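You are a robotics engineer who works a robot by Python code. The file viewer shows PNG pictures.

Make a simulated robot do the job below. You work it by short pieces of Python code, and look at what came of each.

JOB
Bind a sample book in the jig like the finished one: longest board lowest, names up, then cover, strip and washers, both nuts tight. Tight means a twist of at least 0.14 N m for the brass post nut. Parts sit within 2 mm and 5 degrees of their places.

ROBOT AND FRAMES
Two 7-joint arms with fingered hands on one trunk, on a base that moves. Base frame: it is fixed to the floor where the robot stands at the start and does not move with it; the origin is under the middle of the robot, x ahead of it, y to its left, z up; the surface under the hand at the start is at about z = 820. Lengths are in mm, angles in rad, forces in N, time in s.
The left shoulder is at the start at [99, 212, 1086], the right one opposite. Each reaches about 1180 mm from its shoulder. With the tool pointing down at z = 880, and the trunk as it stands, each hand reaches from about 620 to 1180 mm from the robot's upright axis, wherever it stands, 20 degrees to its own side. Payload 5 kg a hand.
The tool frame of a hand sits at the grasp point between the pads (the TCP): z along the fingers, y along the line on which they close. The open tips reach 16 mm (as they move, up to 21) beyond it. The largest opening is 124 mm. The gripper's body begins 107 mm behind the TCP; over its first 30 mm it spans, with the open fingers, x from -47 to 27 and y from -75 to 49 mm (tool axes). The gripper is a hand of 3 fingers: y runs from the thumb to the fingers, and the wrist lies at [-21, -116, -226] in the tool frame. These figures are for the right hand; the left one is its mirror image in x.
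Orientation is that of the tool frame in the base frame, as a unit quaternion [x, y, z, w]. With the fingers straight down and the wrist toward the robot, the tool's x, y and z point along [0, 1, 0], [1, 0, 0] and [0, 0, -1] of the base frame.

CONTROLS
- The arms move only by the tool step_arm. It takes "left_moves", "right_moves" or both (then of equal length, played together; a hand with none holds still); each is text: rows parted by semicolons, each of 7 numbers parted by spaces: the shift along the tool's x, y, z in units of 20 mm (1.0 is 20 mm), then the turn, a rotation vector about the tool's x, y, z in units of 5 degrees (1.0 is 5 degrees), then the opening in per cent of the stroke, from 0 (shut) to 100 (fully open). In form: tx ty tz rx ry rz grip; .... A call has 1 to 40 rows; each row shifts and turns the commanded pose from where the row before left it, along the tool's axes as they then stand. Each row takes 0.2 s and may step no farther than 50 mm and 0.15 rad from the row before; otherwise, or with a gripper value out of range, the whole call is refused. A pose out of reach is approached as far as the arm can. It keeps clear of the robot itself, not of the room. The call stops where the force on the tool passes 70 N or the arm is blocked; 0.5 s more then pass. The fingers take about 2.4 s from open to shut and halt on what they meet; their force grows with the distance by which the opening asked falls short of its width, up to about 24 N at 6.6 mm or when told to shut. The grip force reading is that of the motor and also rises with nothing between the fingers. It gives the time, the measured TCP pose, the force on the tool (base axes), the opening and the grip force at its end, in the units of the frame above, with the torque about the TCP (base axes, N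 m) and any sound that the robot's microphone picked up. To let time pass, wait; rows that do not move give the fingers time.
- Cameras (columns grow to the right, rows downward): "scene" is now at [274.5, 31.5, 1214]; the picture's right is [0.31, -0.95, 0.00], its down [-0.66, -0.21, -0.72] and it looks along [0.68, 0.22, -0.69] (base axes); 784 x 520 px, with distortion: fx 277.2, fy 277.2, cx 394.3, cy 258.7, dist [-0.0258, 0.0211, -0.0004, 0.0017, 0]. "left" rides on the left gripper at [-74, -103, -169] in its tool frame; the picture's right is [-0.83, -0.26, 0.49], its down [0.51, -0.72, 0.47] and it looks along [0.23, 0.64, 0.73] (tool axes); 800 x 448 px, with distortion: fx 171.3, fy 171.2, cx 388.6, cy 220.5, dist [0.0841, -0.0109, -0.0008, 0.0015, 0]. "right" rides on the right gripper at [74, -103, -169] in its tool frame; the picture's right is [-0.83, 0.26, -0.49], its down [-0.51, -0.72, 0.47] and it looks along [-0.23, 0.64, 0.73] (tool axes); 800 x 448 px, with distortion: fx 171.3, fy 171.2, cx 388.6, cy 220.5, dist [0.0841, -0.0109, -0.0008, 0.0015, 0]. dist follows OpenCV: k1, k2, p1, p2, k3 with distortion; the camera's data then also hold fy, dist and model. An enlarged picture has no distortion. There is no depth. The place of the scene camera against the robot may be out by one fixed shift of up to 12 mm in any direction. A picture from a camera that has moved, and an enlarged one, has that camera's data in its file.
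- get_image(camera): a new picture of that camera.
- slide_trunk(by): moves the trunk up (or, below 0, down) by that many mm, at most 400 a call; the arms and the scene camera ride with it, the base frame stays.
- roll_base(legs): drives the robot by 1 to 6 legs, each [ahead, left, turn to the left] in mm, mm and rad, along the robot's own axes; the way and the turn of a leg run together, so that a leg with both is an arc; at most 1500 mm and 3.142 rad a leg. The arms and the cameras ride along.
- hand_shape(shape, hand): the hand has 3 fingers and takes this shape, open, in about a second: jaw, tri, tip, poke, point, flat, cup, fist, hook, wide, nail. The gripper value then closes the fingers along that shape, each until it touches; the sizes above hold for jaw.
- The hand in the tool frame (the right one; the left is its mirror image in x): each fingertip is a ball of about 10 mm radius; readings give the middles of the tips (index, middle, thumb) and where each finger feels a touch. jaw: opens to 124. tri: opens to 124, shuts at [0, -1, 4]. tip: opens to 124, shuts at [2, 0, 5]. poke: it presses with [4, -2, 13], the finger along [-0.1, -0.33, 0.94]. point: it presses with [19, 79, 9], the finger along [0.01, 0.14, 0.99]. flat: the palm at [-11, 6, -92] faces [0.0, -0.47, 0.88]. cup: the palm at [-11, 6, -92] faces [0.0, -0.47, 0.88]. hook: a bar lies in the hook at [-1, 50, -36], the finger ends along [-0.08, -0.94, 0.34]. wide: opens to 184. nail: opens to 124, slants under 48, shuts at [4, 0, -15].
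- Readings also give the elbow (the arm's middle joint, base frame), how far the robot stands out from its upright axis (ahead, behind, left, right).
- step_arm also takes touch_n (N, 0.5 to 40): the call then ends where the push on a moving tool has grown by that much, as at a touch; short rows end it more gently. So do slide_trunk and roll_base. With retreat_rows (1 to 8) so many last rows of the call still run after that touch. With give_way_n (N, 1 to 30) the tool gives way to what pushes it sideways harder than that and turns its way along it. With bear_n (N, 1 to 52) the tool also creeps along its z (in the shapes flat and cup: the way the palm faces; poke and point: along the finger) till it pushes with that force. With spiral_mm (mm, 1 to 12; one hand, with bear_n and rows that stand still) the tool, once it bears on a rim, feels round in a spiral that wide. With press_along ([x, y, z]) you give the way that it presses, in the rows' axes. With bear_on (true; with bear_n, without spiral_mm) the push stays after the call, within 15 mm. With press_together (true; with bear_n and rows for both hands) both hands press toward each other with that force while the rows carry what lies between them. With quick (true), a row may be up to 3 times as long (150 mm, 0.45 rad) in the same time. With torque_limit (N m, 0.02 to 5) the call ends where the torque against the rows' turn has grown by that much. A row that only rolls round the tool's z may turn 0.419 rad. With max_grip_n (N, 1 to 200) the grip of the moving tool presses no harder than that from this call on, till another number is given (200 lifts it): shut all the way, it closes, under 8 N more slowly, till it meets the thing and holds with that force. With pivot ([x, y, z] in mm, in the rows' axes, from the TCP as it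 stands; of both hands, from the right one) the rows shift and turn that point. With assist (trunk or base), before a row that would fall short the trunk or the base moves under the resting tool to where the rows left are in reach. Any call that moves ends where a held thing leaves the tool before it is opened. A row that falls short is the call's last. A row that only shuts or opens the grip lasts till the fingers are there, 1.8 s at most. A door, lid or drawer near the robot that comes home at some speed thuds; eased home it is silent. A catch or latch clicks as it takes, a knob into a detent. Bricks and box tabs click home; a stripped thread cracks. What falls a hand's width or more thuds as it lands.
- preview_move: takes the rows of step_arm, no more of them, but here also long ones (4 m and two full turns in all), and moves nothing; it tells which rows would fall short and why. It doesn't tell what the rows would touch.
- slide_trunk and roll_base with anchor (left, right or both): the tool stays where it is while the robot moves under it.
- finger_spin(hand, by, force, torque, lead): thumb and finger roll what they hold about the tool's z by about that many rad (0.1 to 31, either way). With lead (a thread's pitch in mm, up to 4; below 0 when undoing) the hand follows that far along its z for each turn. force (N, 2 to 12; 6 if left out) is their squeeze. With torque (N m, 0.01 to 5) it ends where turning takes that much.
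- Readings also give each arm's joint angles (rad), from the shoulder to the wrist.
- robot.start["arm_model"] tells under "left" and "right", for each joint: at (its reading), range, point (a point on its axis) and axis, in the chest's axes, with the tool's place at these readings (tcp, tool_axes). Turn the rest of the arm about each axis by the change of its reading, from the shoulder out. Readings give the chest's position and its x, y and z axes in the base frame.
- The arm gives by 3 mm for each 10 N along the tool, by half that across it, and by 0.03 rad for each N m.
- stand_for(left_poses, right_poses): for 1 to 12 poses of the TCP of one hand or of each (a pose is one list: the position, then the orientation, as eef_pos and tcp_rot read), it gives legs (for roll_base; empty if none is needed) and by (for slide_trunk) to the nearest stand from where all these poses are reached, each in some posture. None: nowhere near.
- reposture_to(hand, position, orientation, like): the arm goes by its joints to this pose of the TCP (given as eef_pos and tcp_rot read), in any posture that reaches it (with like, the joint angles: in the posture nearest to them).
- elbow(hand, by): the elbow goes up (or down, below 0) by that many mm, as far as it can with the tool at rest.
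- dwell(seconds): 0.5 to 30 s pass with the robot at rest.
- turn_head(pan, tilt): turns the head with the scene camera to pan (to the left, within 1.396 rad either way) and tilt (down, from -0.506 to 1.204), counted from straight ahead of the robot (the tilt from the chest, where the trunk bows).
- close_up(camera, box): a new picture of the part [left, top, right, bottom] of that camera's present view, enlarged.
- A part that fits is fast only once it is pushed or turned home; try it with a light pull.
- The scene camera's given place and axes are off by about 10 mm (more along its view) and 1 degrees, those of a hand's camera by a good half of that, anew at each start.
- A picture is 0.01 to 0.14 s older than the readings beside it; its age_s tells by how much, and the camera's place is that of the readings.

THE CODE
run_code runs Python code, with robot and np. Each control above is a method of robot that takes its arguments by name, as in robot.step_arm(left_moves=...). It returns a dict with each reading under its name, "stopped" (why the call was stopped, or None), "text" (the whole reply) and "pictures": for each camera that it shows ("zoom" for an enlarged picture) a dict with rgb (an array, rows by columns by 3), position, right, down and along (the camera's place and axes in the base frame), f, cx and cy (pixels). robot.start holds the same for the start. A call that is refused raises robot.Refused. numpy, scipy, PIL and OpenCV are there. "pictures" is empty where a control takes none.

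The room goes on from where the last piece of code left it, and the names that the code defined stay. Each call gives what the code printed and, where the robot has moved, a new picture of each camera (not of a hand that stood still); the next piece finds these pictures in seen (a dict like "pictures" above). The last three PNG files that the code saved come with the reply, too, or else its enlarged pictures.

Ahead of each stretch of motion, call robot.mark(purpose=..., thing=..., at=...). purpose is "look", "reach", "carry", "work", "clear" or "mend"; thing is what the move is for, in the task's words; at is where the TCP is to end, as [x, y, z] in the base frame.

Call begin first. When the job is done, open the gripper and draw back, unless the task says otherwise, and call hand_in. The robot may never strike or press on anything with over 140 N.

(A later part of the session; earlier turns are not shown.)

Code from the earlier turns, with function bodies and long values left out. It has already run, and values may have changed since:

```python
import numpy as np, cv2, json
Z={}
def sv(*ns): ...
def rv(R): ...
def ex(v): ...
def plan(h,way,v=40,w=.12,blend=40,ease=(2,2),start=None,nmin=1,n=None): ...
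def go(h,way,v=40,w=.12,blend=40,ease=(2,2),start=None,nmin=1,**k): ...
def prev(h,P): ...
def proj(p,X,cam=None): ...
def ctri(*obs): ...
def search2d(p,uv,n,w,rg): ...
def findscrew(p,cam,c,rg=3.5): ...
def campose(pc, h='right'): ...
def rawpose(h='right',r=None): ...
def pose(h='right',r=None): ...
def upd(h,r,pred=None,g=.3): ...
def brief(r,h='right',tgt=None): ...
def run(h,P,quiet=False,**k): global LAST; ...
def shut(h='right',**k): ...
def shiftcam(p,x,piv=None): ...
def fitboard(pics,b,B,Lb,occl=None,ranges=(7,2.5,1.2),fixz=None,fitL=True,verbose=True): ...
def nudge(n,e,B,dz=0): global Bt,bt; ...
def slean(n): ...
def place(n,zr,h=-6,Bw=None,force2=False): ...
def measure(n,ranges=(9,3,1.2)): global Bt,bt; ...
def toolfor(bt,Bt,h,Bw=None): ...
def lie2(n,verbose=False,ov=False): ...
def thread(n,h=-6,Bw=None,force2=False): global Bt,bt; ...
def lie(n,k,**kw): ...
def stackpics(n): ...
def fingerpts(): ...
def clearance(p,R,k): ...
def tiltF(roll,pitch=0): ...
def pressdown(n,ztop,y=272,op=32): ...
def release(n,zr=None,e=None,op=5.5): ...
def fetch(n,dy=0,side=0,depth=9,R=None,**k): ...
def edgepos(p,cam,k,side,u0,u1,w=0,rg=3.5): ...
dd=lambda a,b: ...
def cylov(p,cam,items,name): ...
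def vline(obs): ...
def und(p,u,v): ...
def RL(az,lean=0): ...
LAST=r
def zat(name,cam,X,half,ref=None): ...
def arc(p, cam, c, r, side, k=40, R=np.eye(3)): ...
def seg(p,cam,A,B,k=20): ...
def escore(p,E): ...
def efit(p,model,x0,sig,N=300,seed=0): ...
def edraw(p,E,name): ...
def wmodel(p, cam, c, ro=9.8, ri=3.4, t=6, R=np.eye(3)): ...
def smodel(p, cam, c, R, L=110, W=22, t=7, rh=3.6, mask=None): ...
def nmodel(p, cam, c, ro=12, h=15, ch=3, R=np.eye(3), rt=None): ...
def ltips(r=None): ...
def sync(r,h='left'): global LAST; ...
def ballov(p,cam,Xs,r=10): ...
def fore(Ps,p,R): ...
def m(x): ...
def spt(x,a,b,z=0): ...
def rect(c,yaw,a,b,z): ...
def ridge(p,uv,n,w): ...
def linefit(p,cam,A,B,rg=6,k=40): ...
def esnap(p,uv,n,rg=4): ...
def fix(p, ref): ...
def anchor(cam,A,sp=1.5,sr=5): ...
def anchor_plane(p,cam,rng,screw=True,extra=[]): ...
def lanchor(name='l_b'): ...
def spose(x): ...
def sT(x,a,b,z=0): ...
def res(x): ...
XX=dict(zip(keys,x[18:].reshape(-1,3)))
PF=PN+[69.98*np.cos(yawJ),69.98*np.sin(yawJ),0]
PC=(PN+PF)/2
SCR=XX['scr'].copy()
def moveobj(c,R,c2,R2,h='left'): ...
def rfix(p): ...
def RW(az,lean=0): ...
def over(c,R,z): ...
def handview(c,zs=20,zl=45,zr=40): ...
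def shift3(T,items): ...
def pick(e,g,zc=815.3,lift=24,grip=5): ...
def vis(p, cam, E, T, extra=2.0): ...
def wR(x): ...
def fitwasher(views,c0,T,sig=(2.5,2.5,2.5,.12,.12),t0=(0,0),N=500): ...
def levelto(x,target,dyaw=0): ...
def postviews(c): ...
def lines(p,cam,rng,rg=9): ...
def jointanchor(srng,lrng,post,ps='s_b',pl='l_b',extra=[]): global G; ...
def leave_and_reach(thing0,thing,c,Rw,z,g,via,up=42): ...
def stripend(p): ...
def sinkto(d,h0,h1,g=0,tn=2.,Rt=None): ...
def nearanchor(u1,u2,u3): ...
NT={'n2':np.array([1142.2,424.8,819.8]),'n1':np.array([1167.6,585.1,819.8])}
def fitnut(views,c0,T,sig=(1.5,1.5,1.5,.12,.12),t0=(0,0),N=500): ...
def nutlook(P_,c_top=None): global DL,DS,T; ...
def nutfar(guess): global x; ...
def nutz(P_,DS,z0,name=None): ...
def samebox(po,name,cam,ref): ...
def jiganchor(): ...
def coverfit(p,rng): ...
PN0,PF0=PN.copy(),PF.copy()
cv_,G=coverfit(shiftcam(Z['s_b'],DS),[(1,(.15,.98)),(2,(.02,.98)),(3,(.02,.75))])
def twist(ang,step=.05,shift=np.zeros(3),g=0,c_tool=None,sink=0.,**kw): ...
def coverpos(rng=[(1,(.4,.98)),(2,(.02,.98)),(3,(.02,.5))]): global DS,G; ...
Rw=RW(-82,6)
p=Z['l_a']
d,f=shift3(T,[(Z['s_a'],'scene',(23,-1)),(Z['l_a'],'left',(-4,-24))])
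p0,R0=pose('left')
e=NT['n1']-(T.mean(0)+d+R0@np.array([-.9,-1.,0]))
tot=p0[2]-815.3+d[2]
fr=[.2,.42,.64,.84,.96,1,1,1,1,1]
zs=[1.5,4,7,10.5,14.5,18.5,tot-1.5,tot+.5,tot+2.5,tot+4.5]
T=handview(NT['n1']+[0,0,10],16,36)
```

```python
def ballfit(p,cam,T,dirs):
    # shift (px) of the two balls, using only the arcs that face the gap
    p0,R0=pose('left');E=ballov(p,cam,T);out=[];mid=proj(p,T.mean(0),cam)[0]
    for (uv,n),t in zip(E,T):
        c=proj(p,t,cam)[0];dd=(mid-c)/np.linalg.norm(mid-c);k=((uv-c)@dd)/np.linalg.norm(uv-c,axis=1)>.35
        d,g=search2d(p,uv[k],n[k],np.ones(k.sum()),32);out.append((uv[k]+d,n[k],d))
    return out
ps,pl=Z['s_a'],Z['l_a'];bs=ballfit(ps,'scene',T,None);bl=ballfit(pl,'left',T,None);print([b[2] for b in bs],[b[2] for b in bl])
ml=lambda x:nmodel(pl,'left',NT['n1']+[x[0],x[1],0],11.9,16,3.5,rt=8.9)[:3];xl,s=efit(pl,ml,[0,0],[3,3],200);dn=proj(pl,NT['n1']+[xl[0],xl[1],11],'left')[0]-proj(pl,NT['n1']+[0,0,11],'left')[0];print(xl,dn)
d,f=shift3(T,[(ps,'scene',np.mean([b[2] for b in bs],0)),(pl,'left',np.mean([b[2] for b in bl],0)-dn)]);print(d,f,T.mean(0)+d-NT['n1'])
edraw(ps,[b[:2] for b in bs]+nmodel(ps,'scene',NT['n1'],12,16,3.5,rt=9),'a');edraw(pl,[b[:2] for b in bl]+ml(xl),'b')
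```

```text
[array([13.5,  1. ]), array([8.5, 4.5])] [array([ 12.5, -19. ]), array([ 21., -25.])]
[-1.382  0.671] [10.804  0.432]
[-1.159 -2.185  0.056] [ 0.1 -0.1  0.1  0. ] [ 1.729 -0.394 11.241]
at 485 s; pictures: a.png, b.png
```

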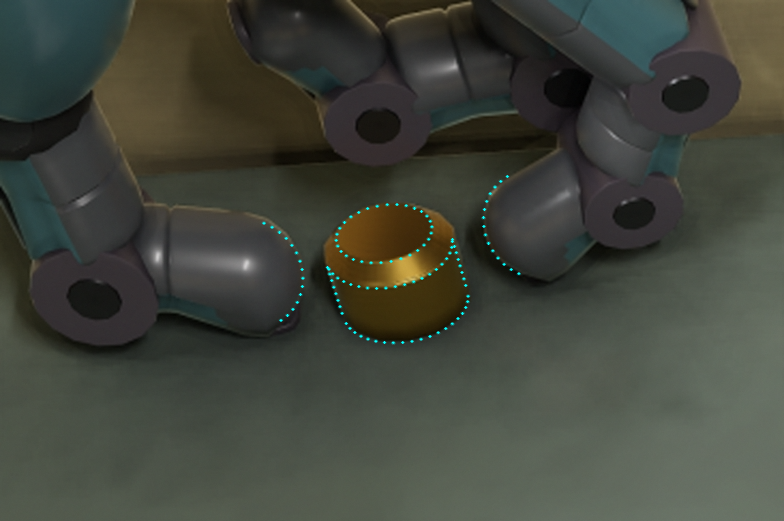

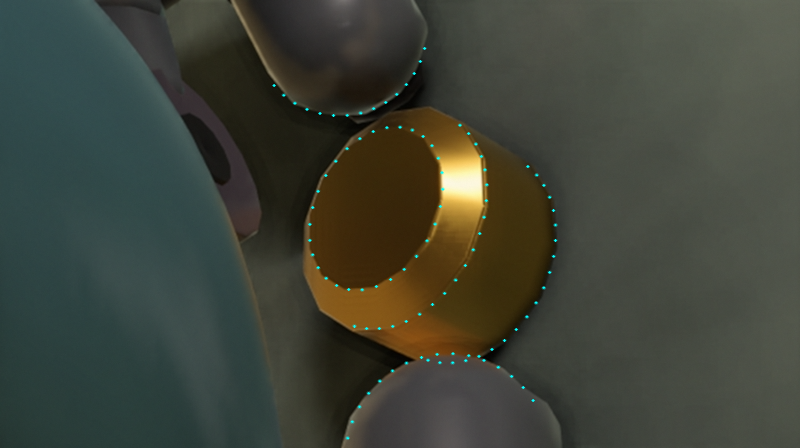

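```python
r=shut('left',max_grip_n=6,bear_n=3);ltips()
if 17<r['left_opening']<28:
    p0,R0=pose('left');robot.mark(purpose='carry',thing='second nut',at=[633,298,900])
    r=go('left',[(p0+[-1,0,10],R0,0),(p0+[-10,0,27],R0,0)],v=8,blend=5,ease=(1,0));ltips()
T=handview(NT['n1']+[-10,0,33],15,34);sv('s_a','l_a')
```

```text
t=487.2 p=[1175.2  580.8  814.8] F=[-0.8, 0.1, 4.3] T=[0.04, 0.06, 0.01] open=19.1 gf=6.2 elbow=[ 715.  741. 1047.] err=[-0.5 -0.5 -1.2] [-0.002 -0.    -0.   ]
   left_touch: [[-7.1, 11.1, -13.0], -, [-3.5, -15.6, -15.2]]
tips tool [[-5.4, 16.6, -15.1], [11.6, -3.5, -68.4], [-1.9, -21.3, -16.7]] base [[1170.3, 564.2, 830.0], [1178.5, 588.2, 883.8], [1168.7, 602.2, 830.1]]
t=488.7 p=[1164.1  580.9  840.1] F=[-0.3, 0.5, -1.4] T=[-0.02, -0.01, -0.01] open=18.4 gf=5.3 elbow=[ 707.  762. 1042.] err=[-1.1  0.1 -1.7] [0.002 0.    0.   ]
   left_touch: [[-5.0, 10.9, -17.4], -, [-3.5, -13.8, -17.0]]
tips tool [[-5.4, 16.6, -15.1], [11.8, -2.5, -71.0], [-1.9, -21.3, -16.7]] base [[1160.0, 564.2, 856.5], [1168.2, 587.3, 912.9], [1158.4, 602.2, 856.6]]
at 489 s; pictures: scene, left, s_a.png, l_a.png
```

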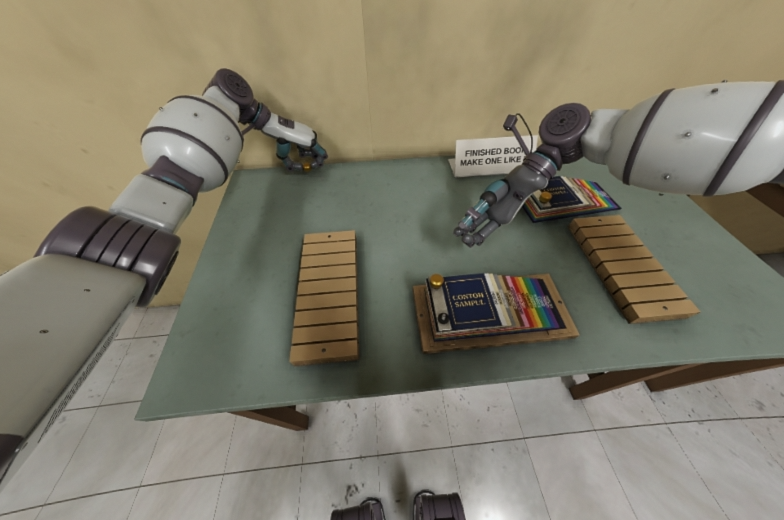

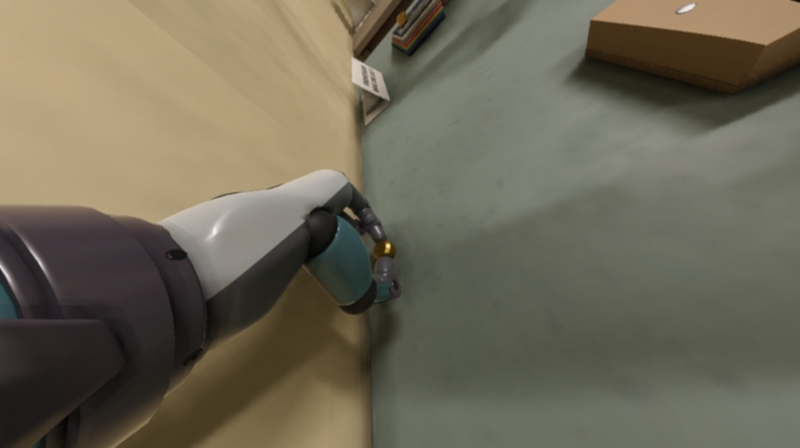

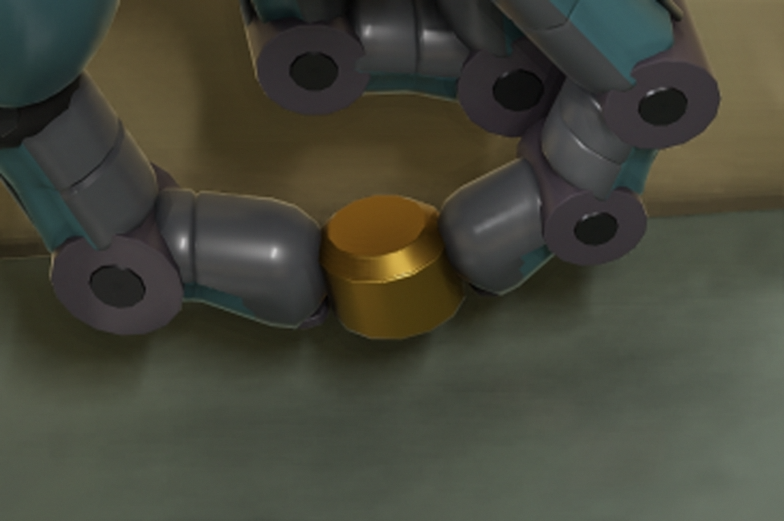

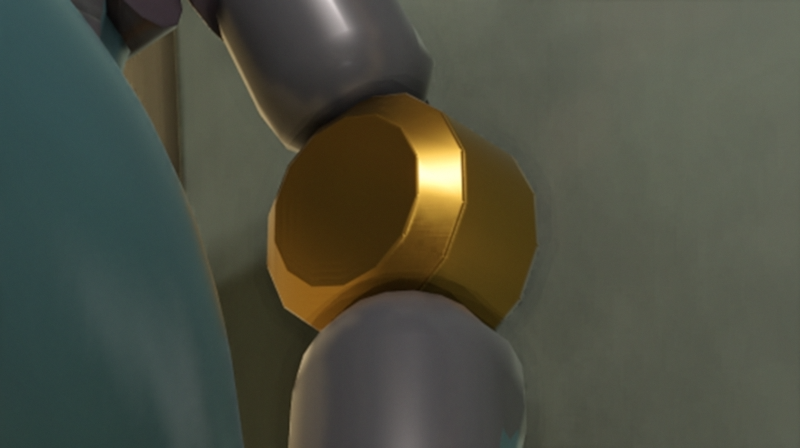

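```python
c,e_=ctri((Z['s_a'],'scene',377,225),(Z['l_a'],'left',346,199));print(c,e_)
p0,R0=pose('left')
x,s=fitnut([(Z['s_a'],'scene'),(Z['l_a'],'left')],c-[0,0,16],T-[0,2,0],(2,2,1,.15,.15));print(x.round(3),s,'axis in tool',(R0.T@wR(x)[:,2]).round(3),np.degrees(x[3:]))
DS=jiganchor();p=shiftcam(zat('s_h','scene',PN0+[0,0,-5],6),DS)
mp=lambda y:[arc(p,'scene',PN0+[y[0],y[1],0],1.8,'all',20),arc(p,'scene',PN0+[y[0],y[1],-1.3],2.9,'far',20)]+[seg(p,'scene',PN0+[y[0],y[1],-2]+k*2.9*sv_,PN0+[y[0],y[1],-10]+k*2.9*sv_,10) for k in(-1,1)]
sv_=np.cross(PN0-p['position'],[0,0,1]);sv_/=np.linalg.norm(sv_)
y,s=efit(p,mp,[-.3,.7],[1,1],200);print('near post shift',y,s);PN=PN0+[y[0],y[1],0];edraw(p,mp(y),'c')
pt,Rt=levelto(x,PN+[0,0,8],-22);pt=pt+[0,-2.,0];print(pt,Rt.round(3))
P=plan('left',[(p0+[-45,-15,45],ex(.1*rv(Rt@R0.T))@R0,0),([745,385,950],Rt,0),(pt+[6,9,15],Rt,0),(pt,Rt,0)],v=35,w=.08,blend=[30,40,60,10],ease=(3,3));print(len(P));prev('left',P)
```

```text
[1157.382  585.579  861.203] 0.5
[1158.233  584.923  845.098   -0.007   -0.007] 0.3128780701456348 axis in tool [ 0.101  0.041 -0.994] [-0.4   -0.392]
scene anchor [ 0.04  0.2  -0.01  0.19 -0.03  0.09] [-0.05 -0.  ]
near post shift [-0.118  0.33 ] 0.2680505666224025
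[632.14  295.679 914.947] [[ 0.964 -0.251  0.088]
 [-0.246 -0.967 -0.065]
 [ 0.101  0.041 -0.994]]
23
every row is in reach
left fingertips at the last pose, as now bent (base frame): [[622.0, 282.0, 931.0], [638.0, 300.0, 988.0], [634.0, 320.0, 932.0]]
at 489 s; pictures: scene, a.png, b.png, c.png
```

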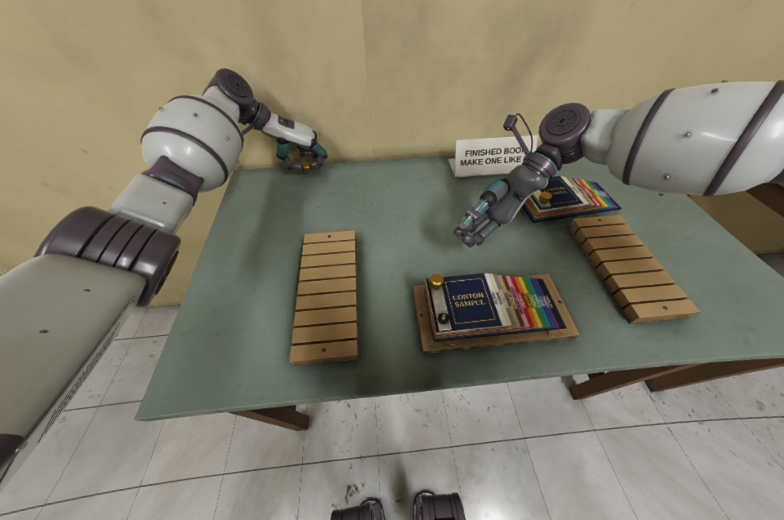

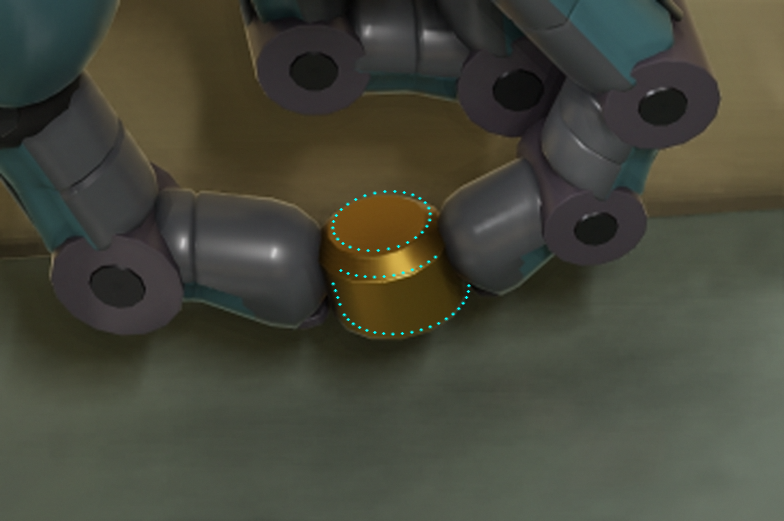

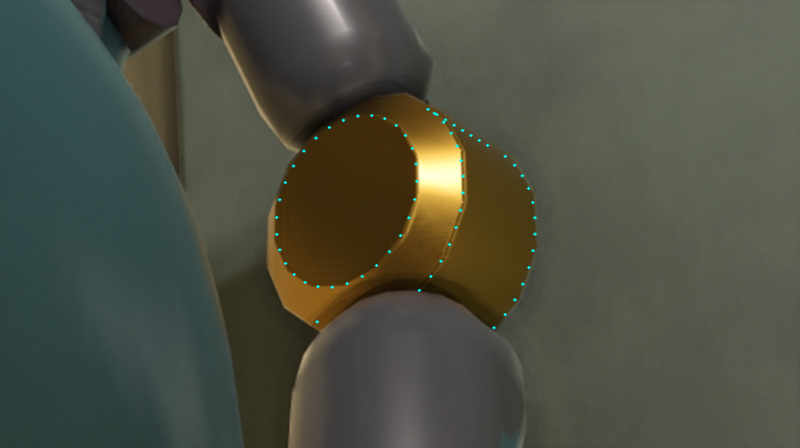

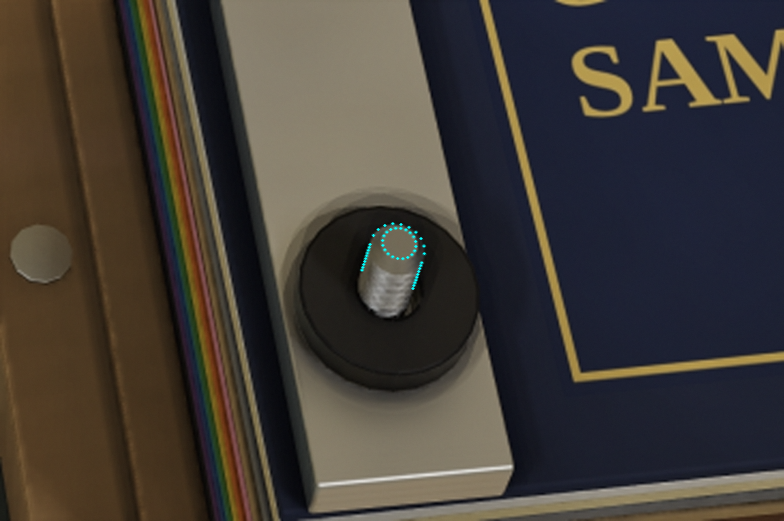

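```python
pt=pt+[0,0,1.5]
P=plan('left',[(p0+[-45,-15,45],ex(.1*rv(Rt@R0.T))@R0,0),([745,385,950],Rt,0),(pt+[6,9,15],Rt,0),(pt,Rt,0)],v=35,w=.08,blend=[30,40,60,10],ease=(3,3))
r=run('left',P);ltips();print(LAST['left_joint angles'])
T=handview(PN+[0,0,10],17,40,30);zat('s_b','scene',PC+[-12,-20,-10],52);lanchor('l_b');sv('s_a','l_a','l_b')
```

```text
t=493.5 p=[635.3 296.5 919.1] F=[0.3, -0.4, -1.0] T=[0.01, 0.04, -0.01] open=18.3 gf=6.5 elbow=[596. 783. 897.] err=[3.2 0.8 2.7] [ 0.001 -0.005 -0.003]
   left_touch: [[-5.3, 11.2, -16.3], -, [-2.7, -13.8, -18.1]]
   the left forearm leant on something, up to 64 N
   hardest press of base, trunk or arm so far: 64 N
tips tool [[-5.4, 16.6, -15.1], [11.8, -2.5, -71.0], [-1.9, -21.3, -16.7]] base [[622.4, 282.2, 932.4], [638.8, 300.0, 988.9], [635.1, 318.1, 932.8]]
[1.183, 0.394, -0.929, 2.307, 1.164, -1.517, -0.347]
at 493 s; hardest press of base, trunk or arm so far: 64 N; pictures: scene, left, s_a.png, l_a.png, l_b.png
```

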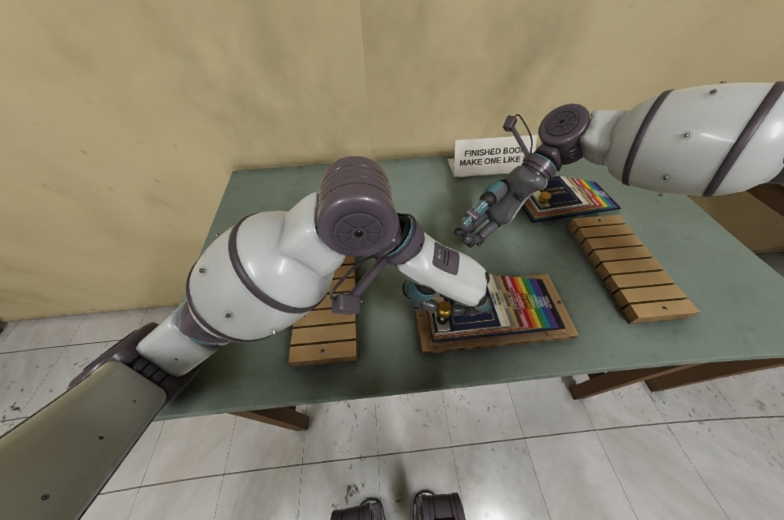

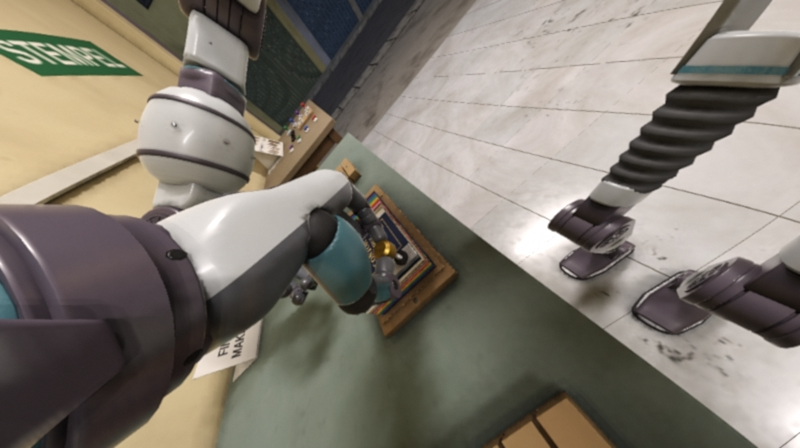

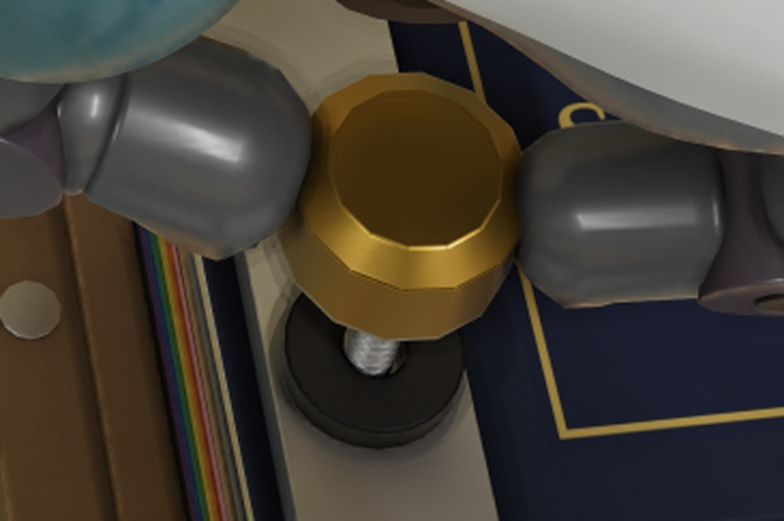

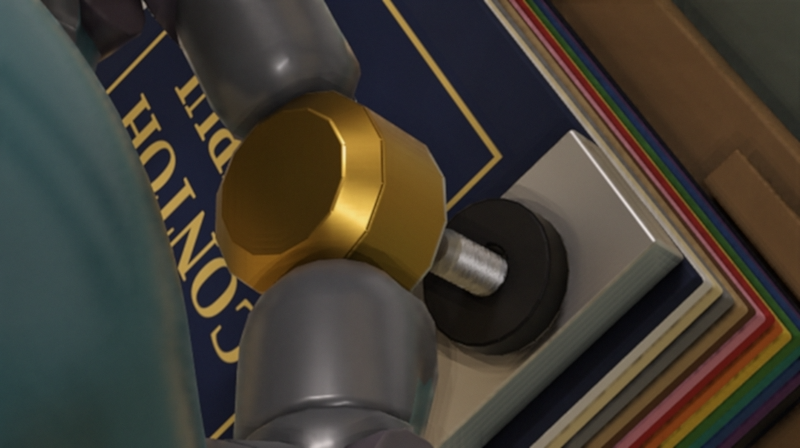

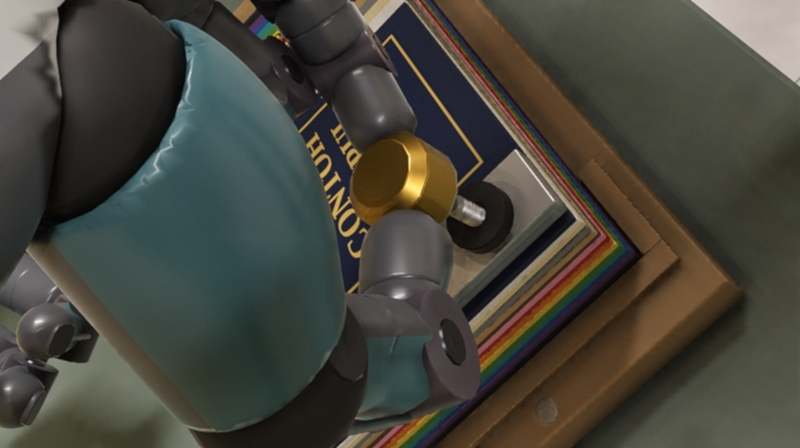

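```python
print(LAST['text'])
robot.mark(purpose='mend',thing='second nut',at=pt.round().tolist())
r=robot.elbow(hand='left',by=70);sync(r);brief(r,'left');ltips();print(LAST['left_joint angles'])
T=handview(PN+[0,0,10],17,40,30);zat('s_b','scene',PC+[-12,-20,-10],52);lanchor('l_b');sv('s_a','l_a','l_b')
```

```text
time: 493.5
left_eef_pos: [635.3, 296.5, 919.1]
left_tcp_rot: [0.99, -0.127, 0.05, 0.026]
left_force: [0.3, -0.4, -1.0]
left_ft_torque: [0.01, 0.04, -0.01]
left_opening: 18.3
left_grasp_force: 6.5
left_shape: nail
left_fingertips: [[-5.4, 16.6, -15.1], [11.8, -2.5, -71.0], [-1.9, -21.3, -16.7]]
left_touch: [[-5.3, 11.2, -16.3], -, [-2.7, -13.8, -18.1]]
left_joint angles: [1.183, 0.394, -0.929, 2.307, 1.164, -1.517, -0.347]
left_elbow: [595.8, 782.6, 897.1]
right_eef_pos: [794.1, 224.3, 933.4]
right_tcp_rot: [0.696, 0.2, -0.19, -0.663]
right_force: [0.9, 1.0, -0.3]
right_ft_torque: [0.05, -0.02, -0.03]
right_opening: 8.6
right_grasp_force: 0.0
right_shape: jaw
right_fingertips: [[9.3, 12.4, 4.0], [-14.5, 12.6, 5.0], [0.2, -14.1, 2.8]]
right_joint angles: [1.969, 1.073, -1.815, 1.719, 2.393, -1.299, 1.389]
right_elbow: [539.9, -200.7, 1200.0]
left joints allow a turn about the tool's z of: [3.316, -1.047]
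the left forearm leant on something, up to 64 N
trunk travel left (down, up): [-425.0, 138.0]
robot x, y, heading: [209.8, 419.9, -0.005]
stands out: [765.0, 261.0, 455.0, 704.0]
chest position: [268.5, 413.5, 1239.4]
chest axes: [[0.8841, -0.006, -0.4672], [0.008, 1.0, 0.0022], [0.4672, -0.0056, 0.8841]]
head pan, tilt: [-0.098, 0.949]
hardest press of base, trunk or arm so far: 64 N
t=494.7 p=[631.9 297.7 918.7] F=[0.6, 0.0, -0.3] T=[-0.05, 0.0, -0.01] open=18.3 gf=5.8 elbow=[630. 823. 960.]
   left_touch: [[-5.1, 11.0, -17.7], -, [-2.1, -13.3, -17.3]]
   the left forearm leant on something, up to 76 N
   hardest press of base, trunk or arm so far: 75 N
tips tool [[-5.4, 16.6, -15.1], [11.8, -2.5, -71.0], [-1.9, -21.3, -16.7]] base [[621.2, 284.0, 933.9], [637.8, 301.9, 990.4], [634.0, 319.9, 934.2]]
[1.354, 0.489, -1.105, 2.307, 1.223, -1.332, -0.272]
at 495 s; hardest press of base, trunk or arm so far: 75 N; pictures: scene, left, s_a.png, l_a.png, l_b.png
```

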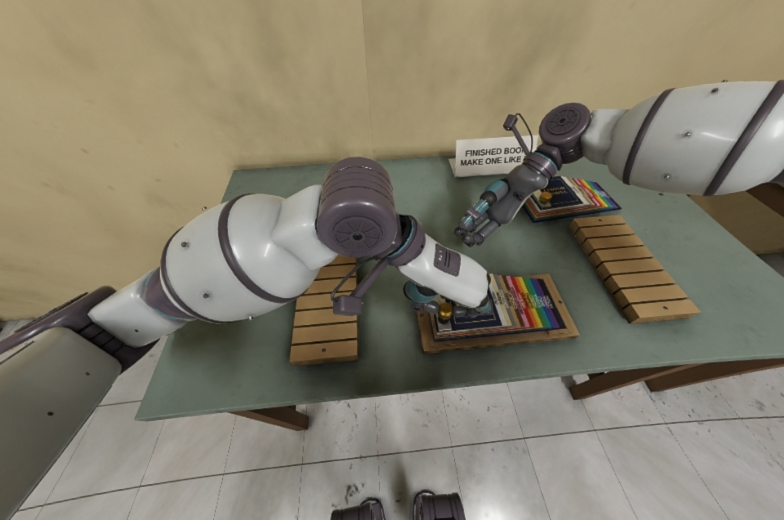

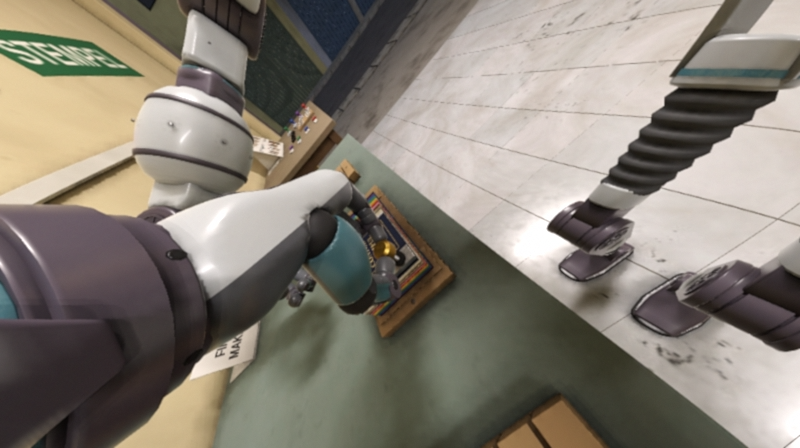

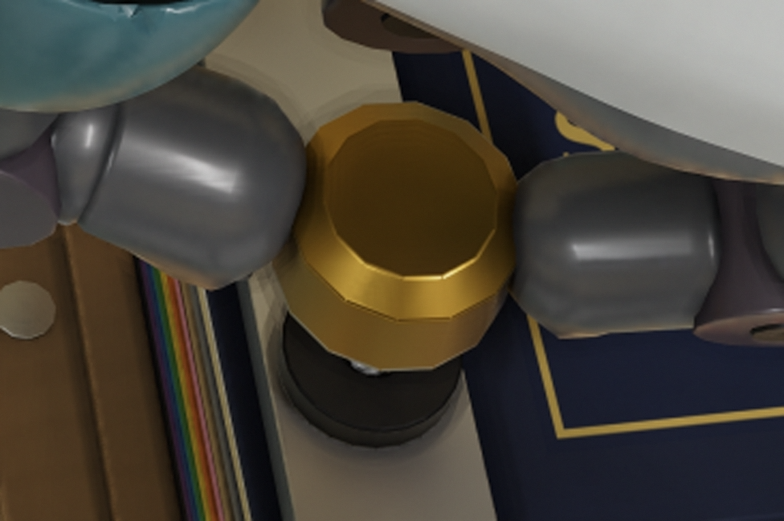

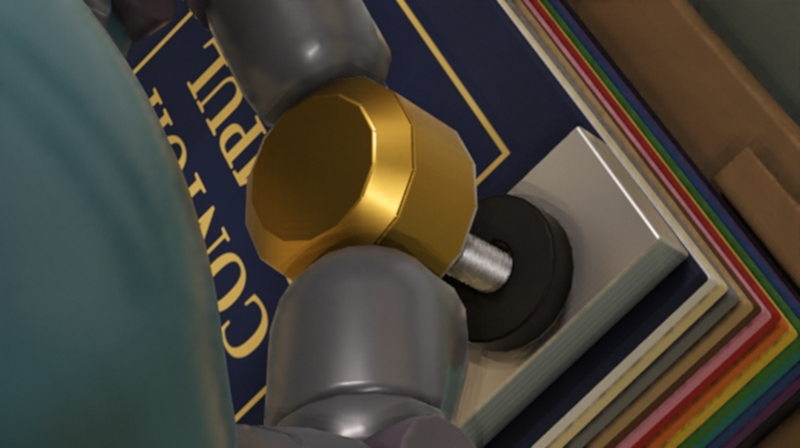

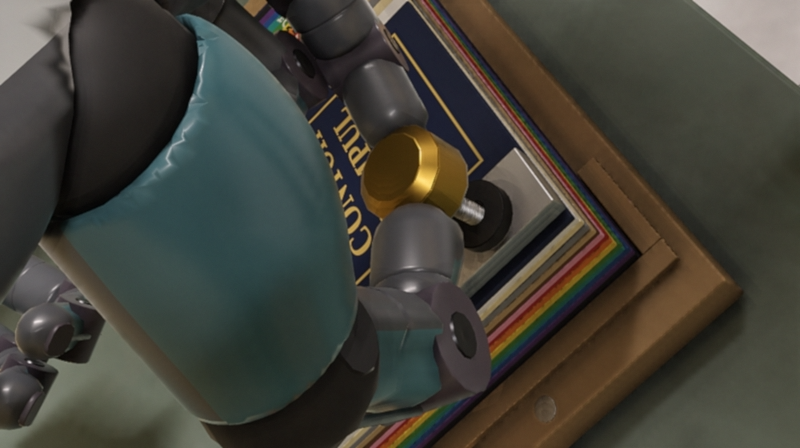

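```python
print({k:LAST[k] for k in('robot x, y, heading','chest position','chest axes','right_eef_pos')})
cv_=coverpos([(1,(.8,.98)),(2,(.02,.98)),(3,(.02,.15))])
ps=shiftcam(Z['s_a'],DS);pe=shiftcam(zat('s_e','scene',PN+[-12,0,-16],16),DS);SE=stripend(pe)
A=[(Z['l_a'],np.array([579,126.]),SE[0],1),(Z['l_a'],np.array([659,238.]),SE[1],1),(Z['l_b'],findscrew(Z['l_b'],'left',SCR,3)[0],SCR,1),(Z['l_b'],np.array([678,258.]),XX['rA'],.5),(Z['l_a'],np.array([749,147.]),XX['rB'],.5),(Z['l_a'],np.array([507,153.]),G[3],1)]
DL=anchor('left',A,2,5);pl=shiftcam(Z['l_a'],DL)
c,e_=ctri((ps,'scene',413,197),(pl,'left',315,168));print(c,e_)
x,s=fitnut([(ps,'scene'),(pl,'left')],c-[0,0,16],T,(2,2,1,.15,.15));print(x.round(3),s,np.degrees(x[3:]),'bottom-post',(x[:3]-PN).round(2))
edraw(pl,[seg(pl,'left',PN+[0,0,-11.4],PN,12),arc(pl,'left',PN+[0,0,-11.4],2.9,'near')],'c')
```

```text
{'robot x, y, heading': [213.7, 415.9, -0.001], 'chest position': [267.1, 416.9, 1238.2], 'chest axes': [[0.8839, -0.0062, -0.4676], [0.0069, 1.0, -0.0001], [0.4676, -0.0031, 0.8839]], 'right_eef_pos': [793.7, 225.0, 935.9]}
scene anchor [-0.02  0.28 -0.05  0.26  0.03  0.11] [-0.07  0.02]
cover shift [-0.6   0.4  -3.79]
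strip [-0.26   0.123 -0.003] 0.3418550378350624
left anchor [-1.07  0.7  -1.39 -0.65 -4.92  0.75] [-0.19 -0.18  0.24  0.01 -0.07 -0.01 -0.05 -0.01 -0.03  0.03  0.08  0.17]
[625.934 304.927 938.737] 0.3
[625.224 305.497 924.054   0.001   0.025] 0.4718698155579938 [0.034 1.427] bottom-post [-2.31  1.57 13.23]
at 495 s; hardest press of base, trunk or arm so far: 75 N; pictures: a.png, b.png, c.png
```

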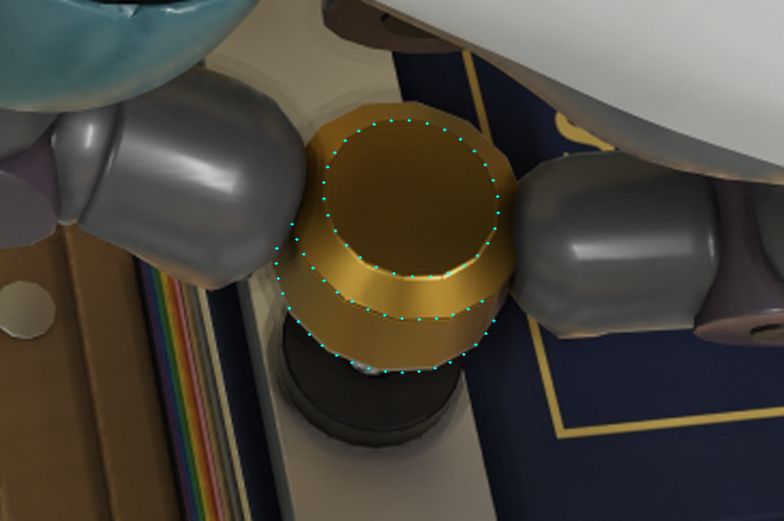

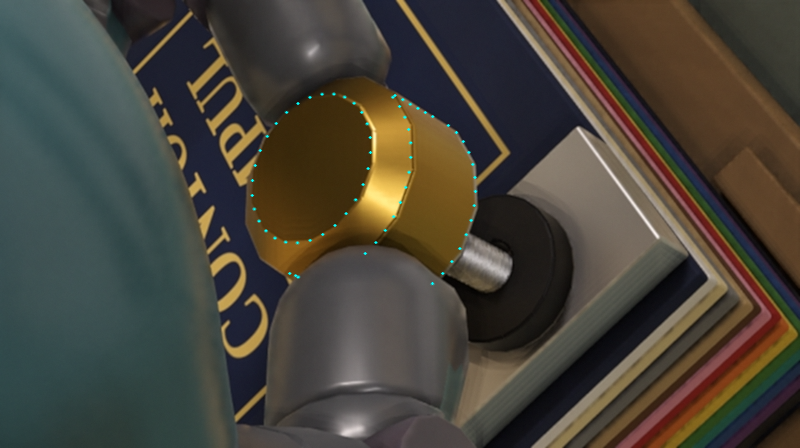

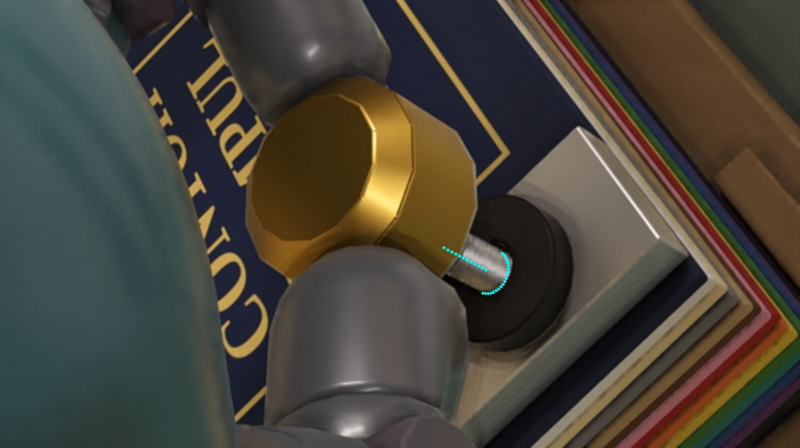

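```python
p0,R0=pose('left');d=np.array([2.1,-1.45,0]);robot.mark(purpose='carry',thing='second nut',at=(p0+d-[0,0,20]).round().tolist())
r=run('left',[(p0,R0,0),(p0+d*.6-[0,0,2],R0,0),(p0+d-[0,0,5],R0,0),(p0+d-[0,0,7.5],R0,0),(p0+d-[0,0,8.5],R0,0)]);ltips()
T=handview(PN+[0,0,10],17,40,30);lanchor('l_b');sv('s_a','l_a','l_b')
```

```text
t=495.9 p=[633.3 293.9 908.3] F=[0.4, 0.0, -0.6] T=[-0.04, -0.01, 0.02] open=18.3 gf=5.6 elbow=[626. 820. 955.] err=[-0.7 -2.4 -1.9] [-0.001  0.004 -0.002]
   left_touch: [[-5.6, 11.2, -17.0], -, [-2.6, -14.2, -18.1]]
   hardest press of base, trunk or arm so far: 75 N
tips tool [[-5.4, 16.6, -15.1], [11.8, -2.5, -71.0], [-1.9, -21.3, -16.7]] base [[623.1, 281.8, 924.8], [639.8, 299.7, 981.3], [635.9, 317.7, 925.1]]
at 496 s; hardest press of base, trunk or arm so far: 75 N; pictures: scene, left, s_a.png, l_a.png, l_b.png
```

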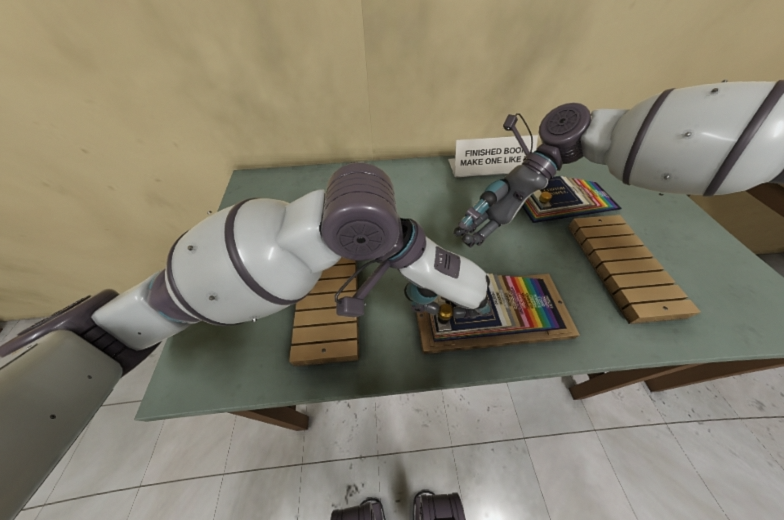

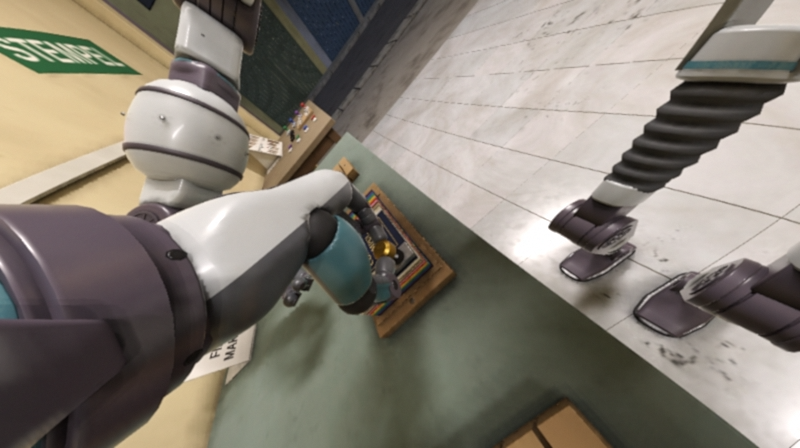

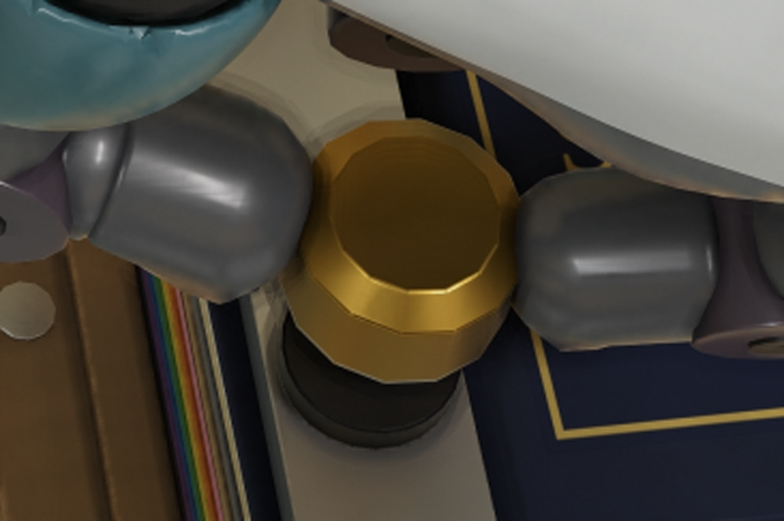

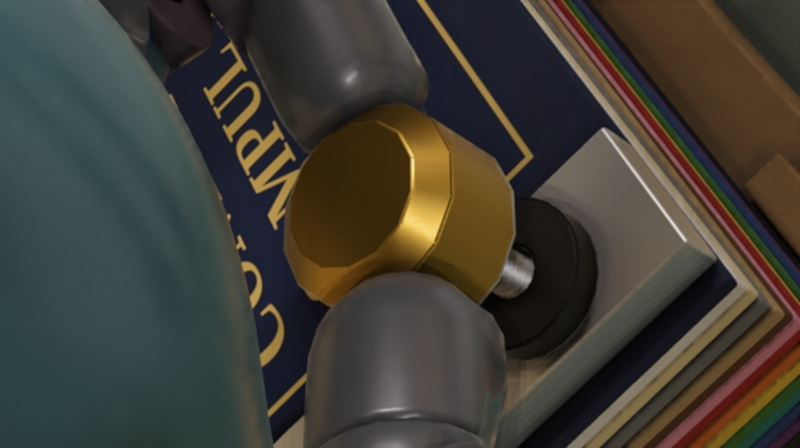

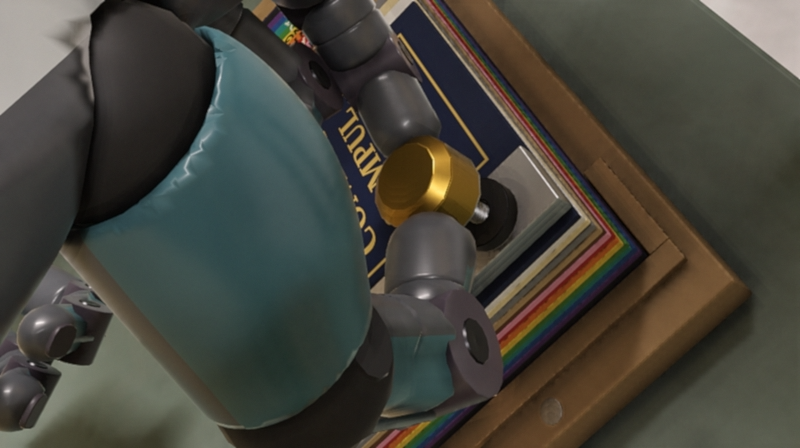

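```python
cv_=coverpos([(1,(.8,.98)),(2,(.02,.98)),(3,(.02,.15))]);ps=shiftcam(Z['s_a'],DS)
A=[(Z['l_a'],np.array([604,128.]),SE[0],1),(Z['l_a'],np.array([686,243.]),SE[1],1),(Z['l_b'],findscrew(Z['l_b'],'left',SCR,3)[0],SCR,1),(Z['l_b'],np.array([684,257.]),XX['rA'],.5),(Z['l_a'],np.array([780,153.]),XX['rB'],.5),(Z['l_a'],np.array([531,157.]),G[3],1)]
DL=anchor('left',A,2,5);pl=shiftcam(Z['l_a'],DL)
c,e_=ctri((ps,'scene',416,213),(pl,'left',354,196));print(c,e_,c-PN)
x,s=fitnut([(ps,'scene'),(pl,'left')],c-[0,0,16],T,(1.5,1.5,1,.08,.08));print(x.round(3),s,np.degrees(x[3:]),'bottom-post',(x[:3]-PN).round(2))
```

```text
scene anchor [ 0.04  0.2  -0.01  0.19 -0.03  0.09] [-0.05 -0.  ]
cover shift [-0.62  0.46 -3.43]
left anchor [ 0.14 -0.32  0.33 -0.07 -5.19 -0.43] [-0.21 -0.17  0.2  -0.06 -0.06 -0.09  0.12  0.19 -0.01  0.05  0.02  0.21]
[628.363 302.709 929.865] 0.2 [ 0.83  -1.217 19.036]
[627.553 303.208 915.395  -0.001   0.026] 0.4816410747174521 [-0.038  1.48 ] bottom-post [ 0.02 -0.72  4.57]
at 496 s; hardest press of base, trunk or arm so far: 75 N; pictures: a.png, b.png
```

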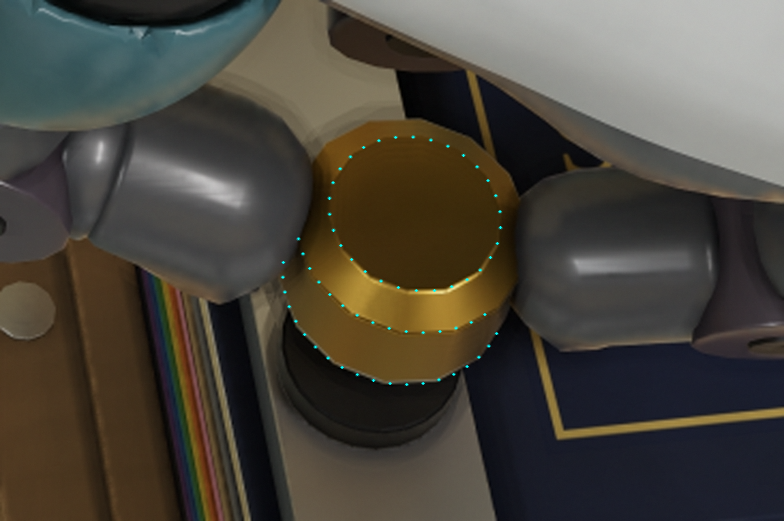

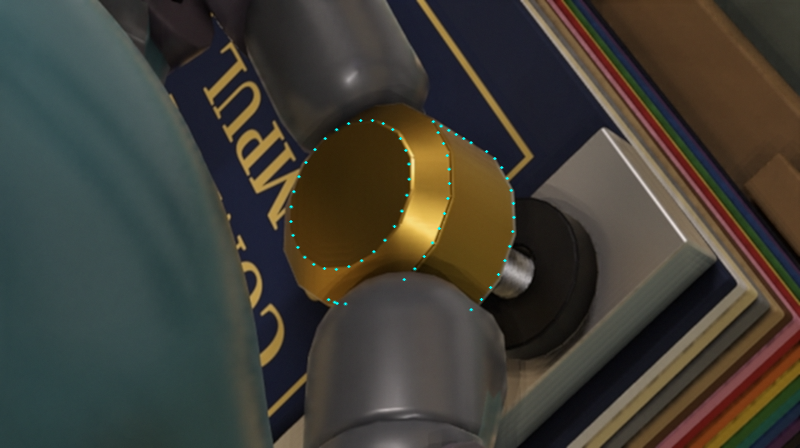

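```python
p0,R0=pose('left');d=np.array([-.05,.75,0]);zs=[.7,2,3.5,5,6.5,8,9.5,11,12.5,14,15.5,17]
z0=rawpose('left')[0][2]
r=run('left',[(p0,R0,0)]+[(p0+d-[0,0,z],R0,0) for z in zs],touch_n=1.8);ltips();print(rawpose('left')[0][2]-z0)
T=handview(PN+[0,0,3],17,40,30);lanchor('l_b');cv_=coverpos([(1,(.8,.98)),(2,(.02,.98)),(3,(.02,.15))]);nutz(PN,DS,-6,'a');sv('l_a')
```

```text
t=497.6 p=[634.  295.2 904.8] F=[0.0, 0.5, -1.3] T=[-0.02, -0.01, -0.04] open=18.3 gf=5.9 elbow=[626. 826. 953.] err=[ 0.3 -1.1 12.2] [-0.001  0.003 -0.002]
   left_touch: [[-5.7, 9.9, -16.3], -, [-3.9, -12.9, -18.4]]
   hardest press of base, trunk or arm so far: 75 N
   stopped in row 6 (left hand): the force on the tool changed by as much as was asked; the commanded pose now lies on the row's line, as far along as the tool got
tips tool [[-5.4, 16.6, -15.1], [11.8, -2.5, -71.0], [-4.3, -22.2, -16.9]] base [[623.4, 281.5, 920.0], [640.2, 299.4, 976.4], [634.1, 318.9, 920.2]]
-3.5
scene anchor [ 0.11  0.26  0.01  0.24 -0.1   0.12] [-0.07 -0.02]
cover shift [-0.55  0.49 -3.4 ]
nut bottom below tip [-7.71 -0.6 ] gap 3.72 0.10148003595152351
at 498 s; hardest press of base, trunk or arm so far: 75 N; pictures: scene, left, a.png, l_a.png
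```

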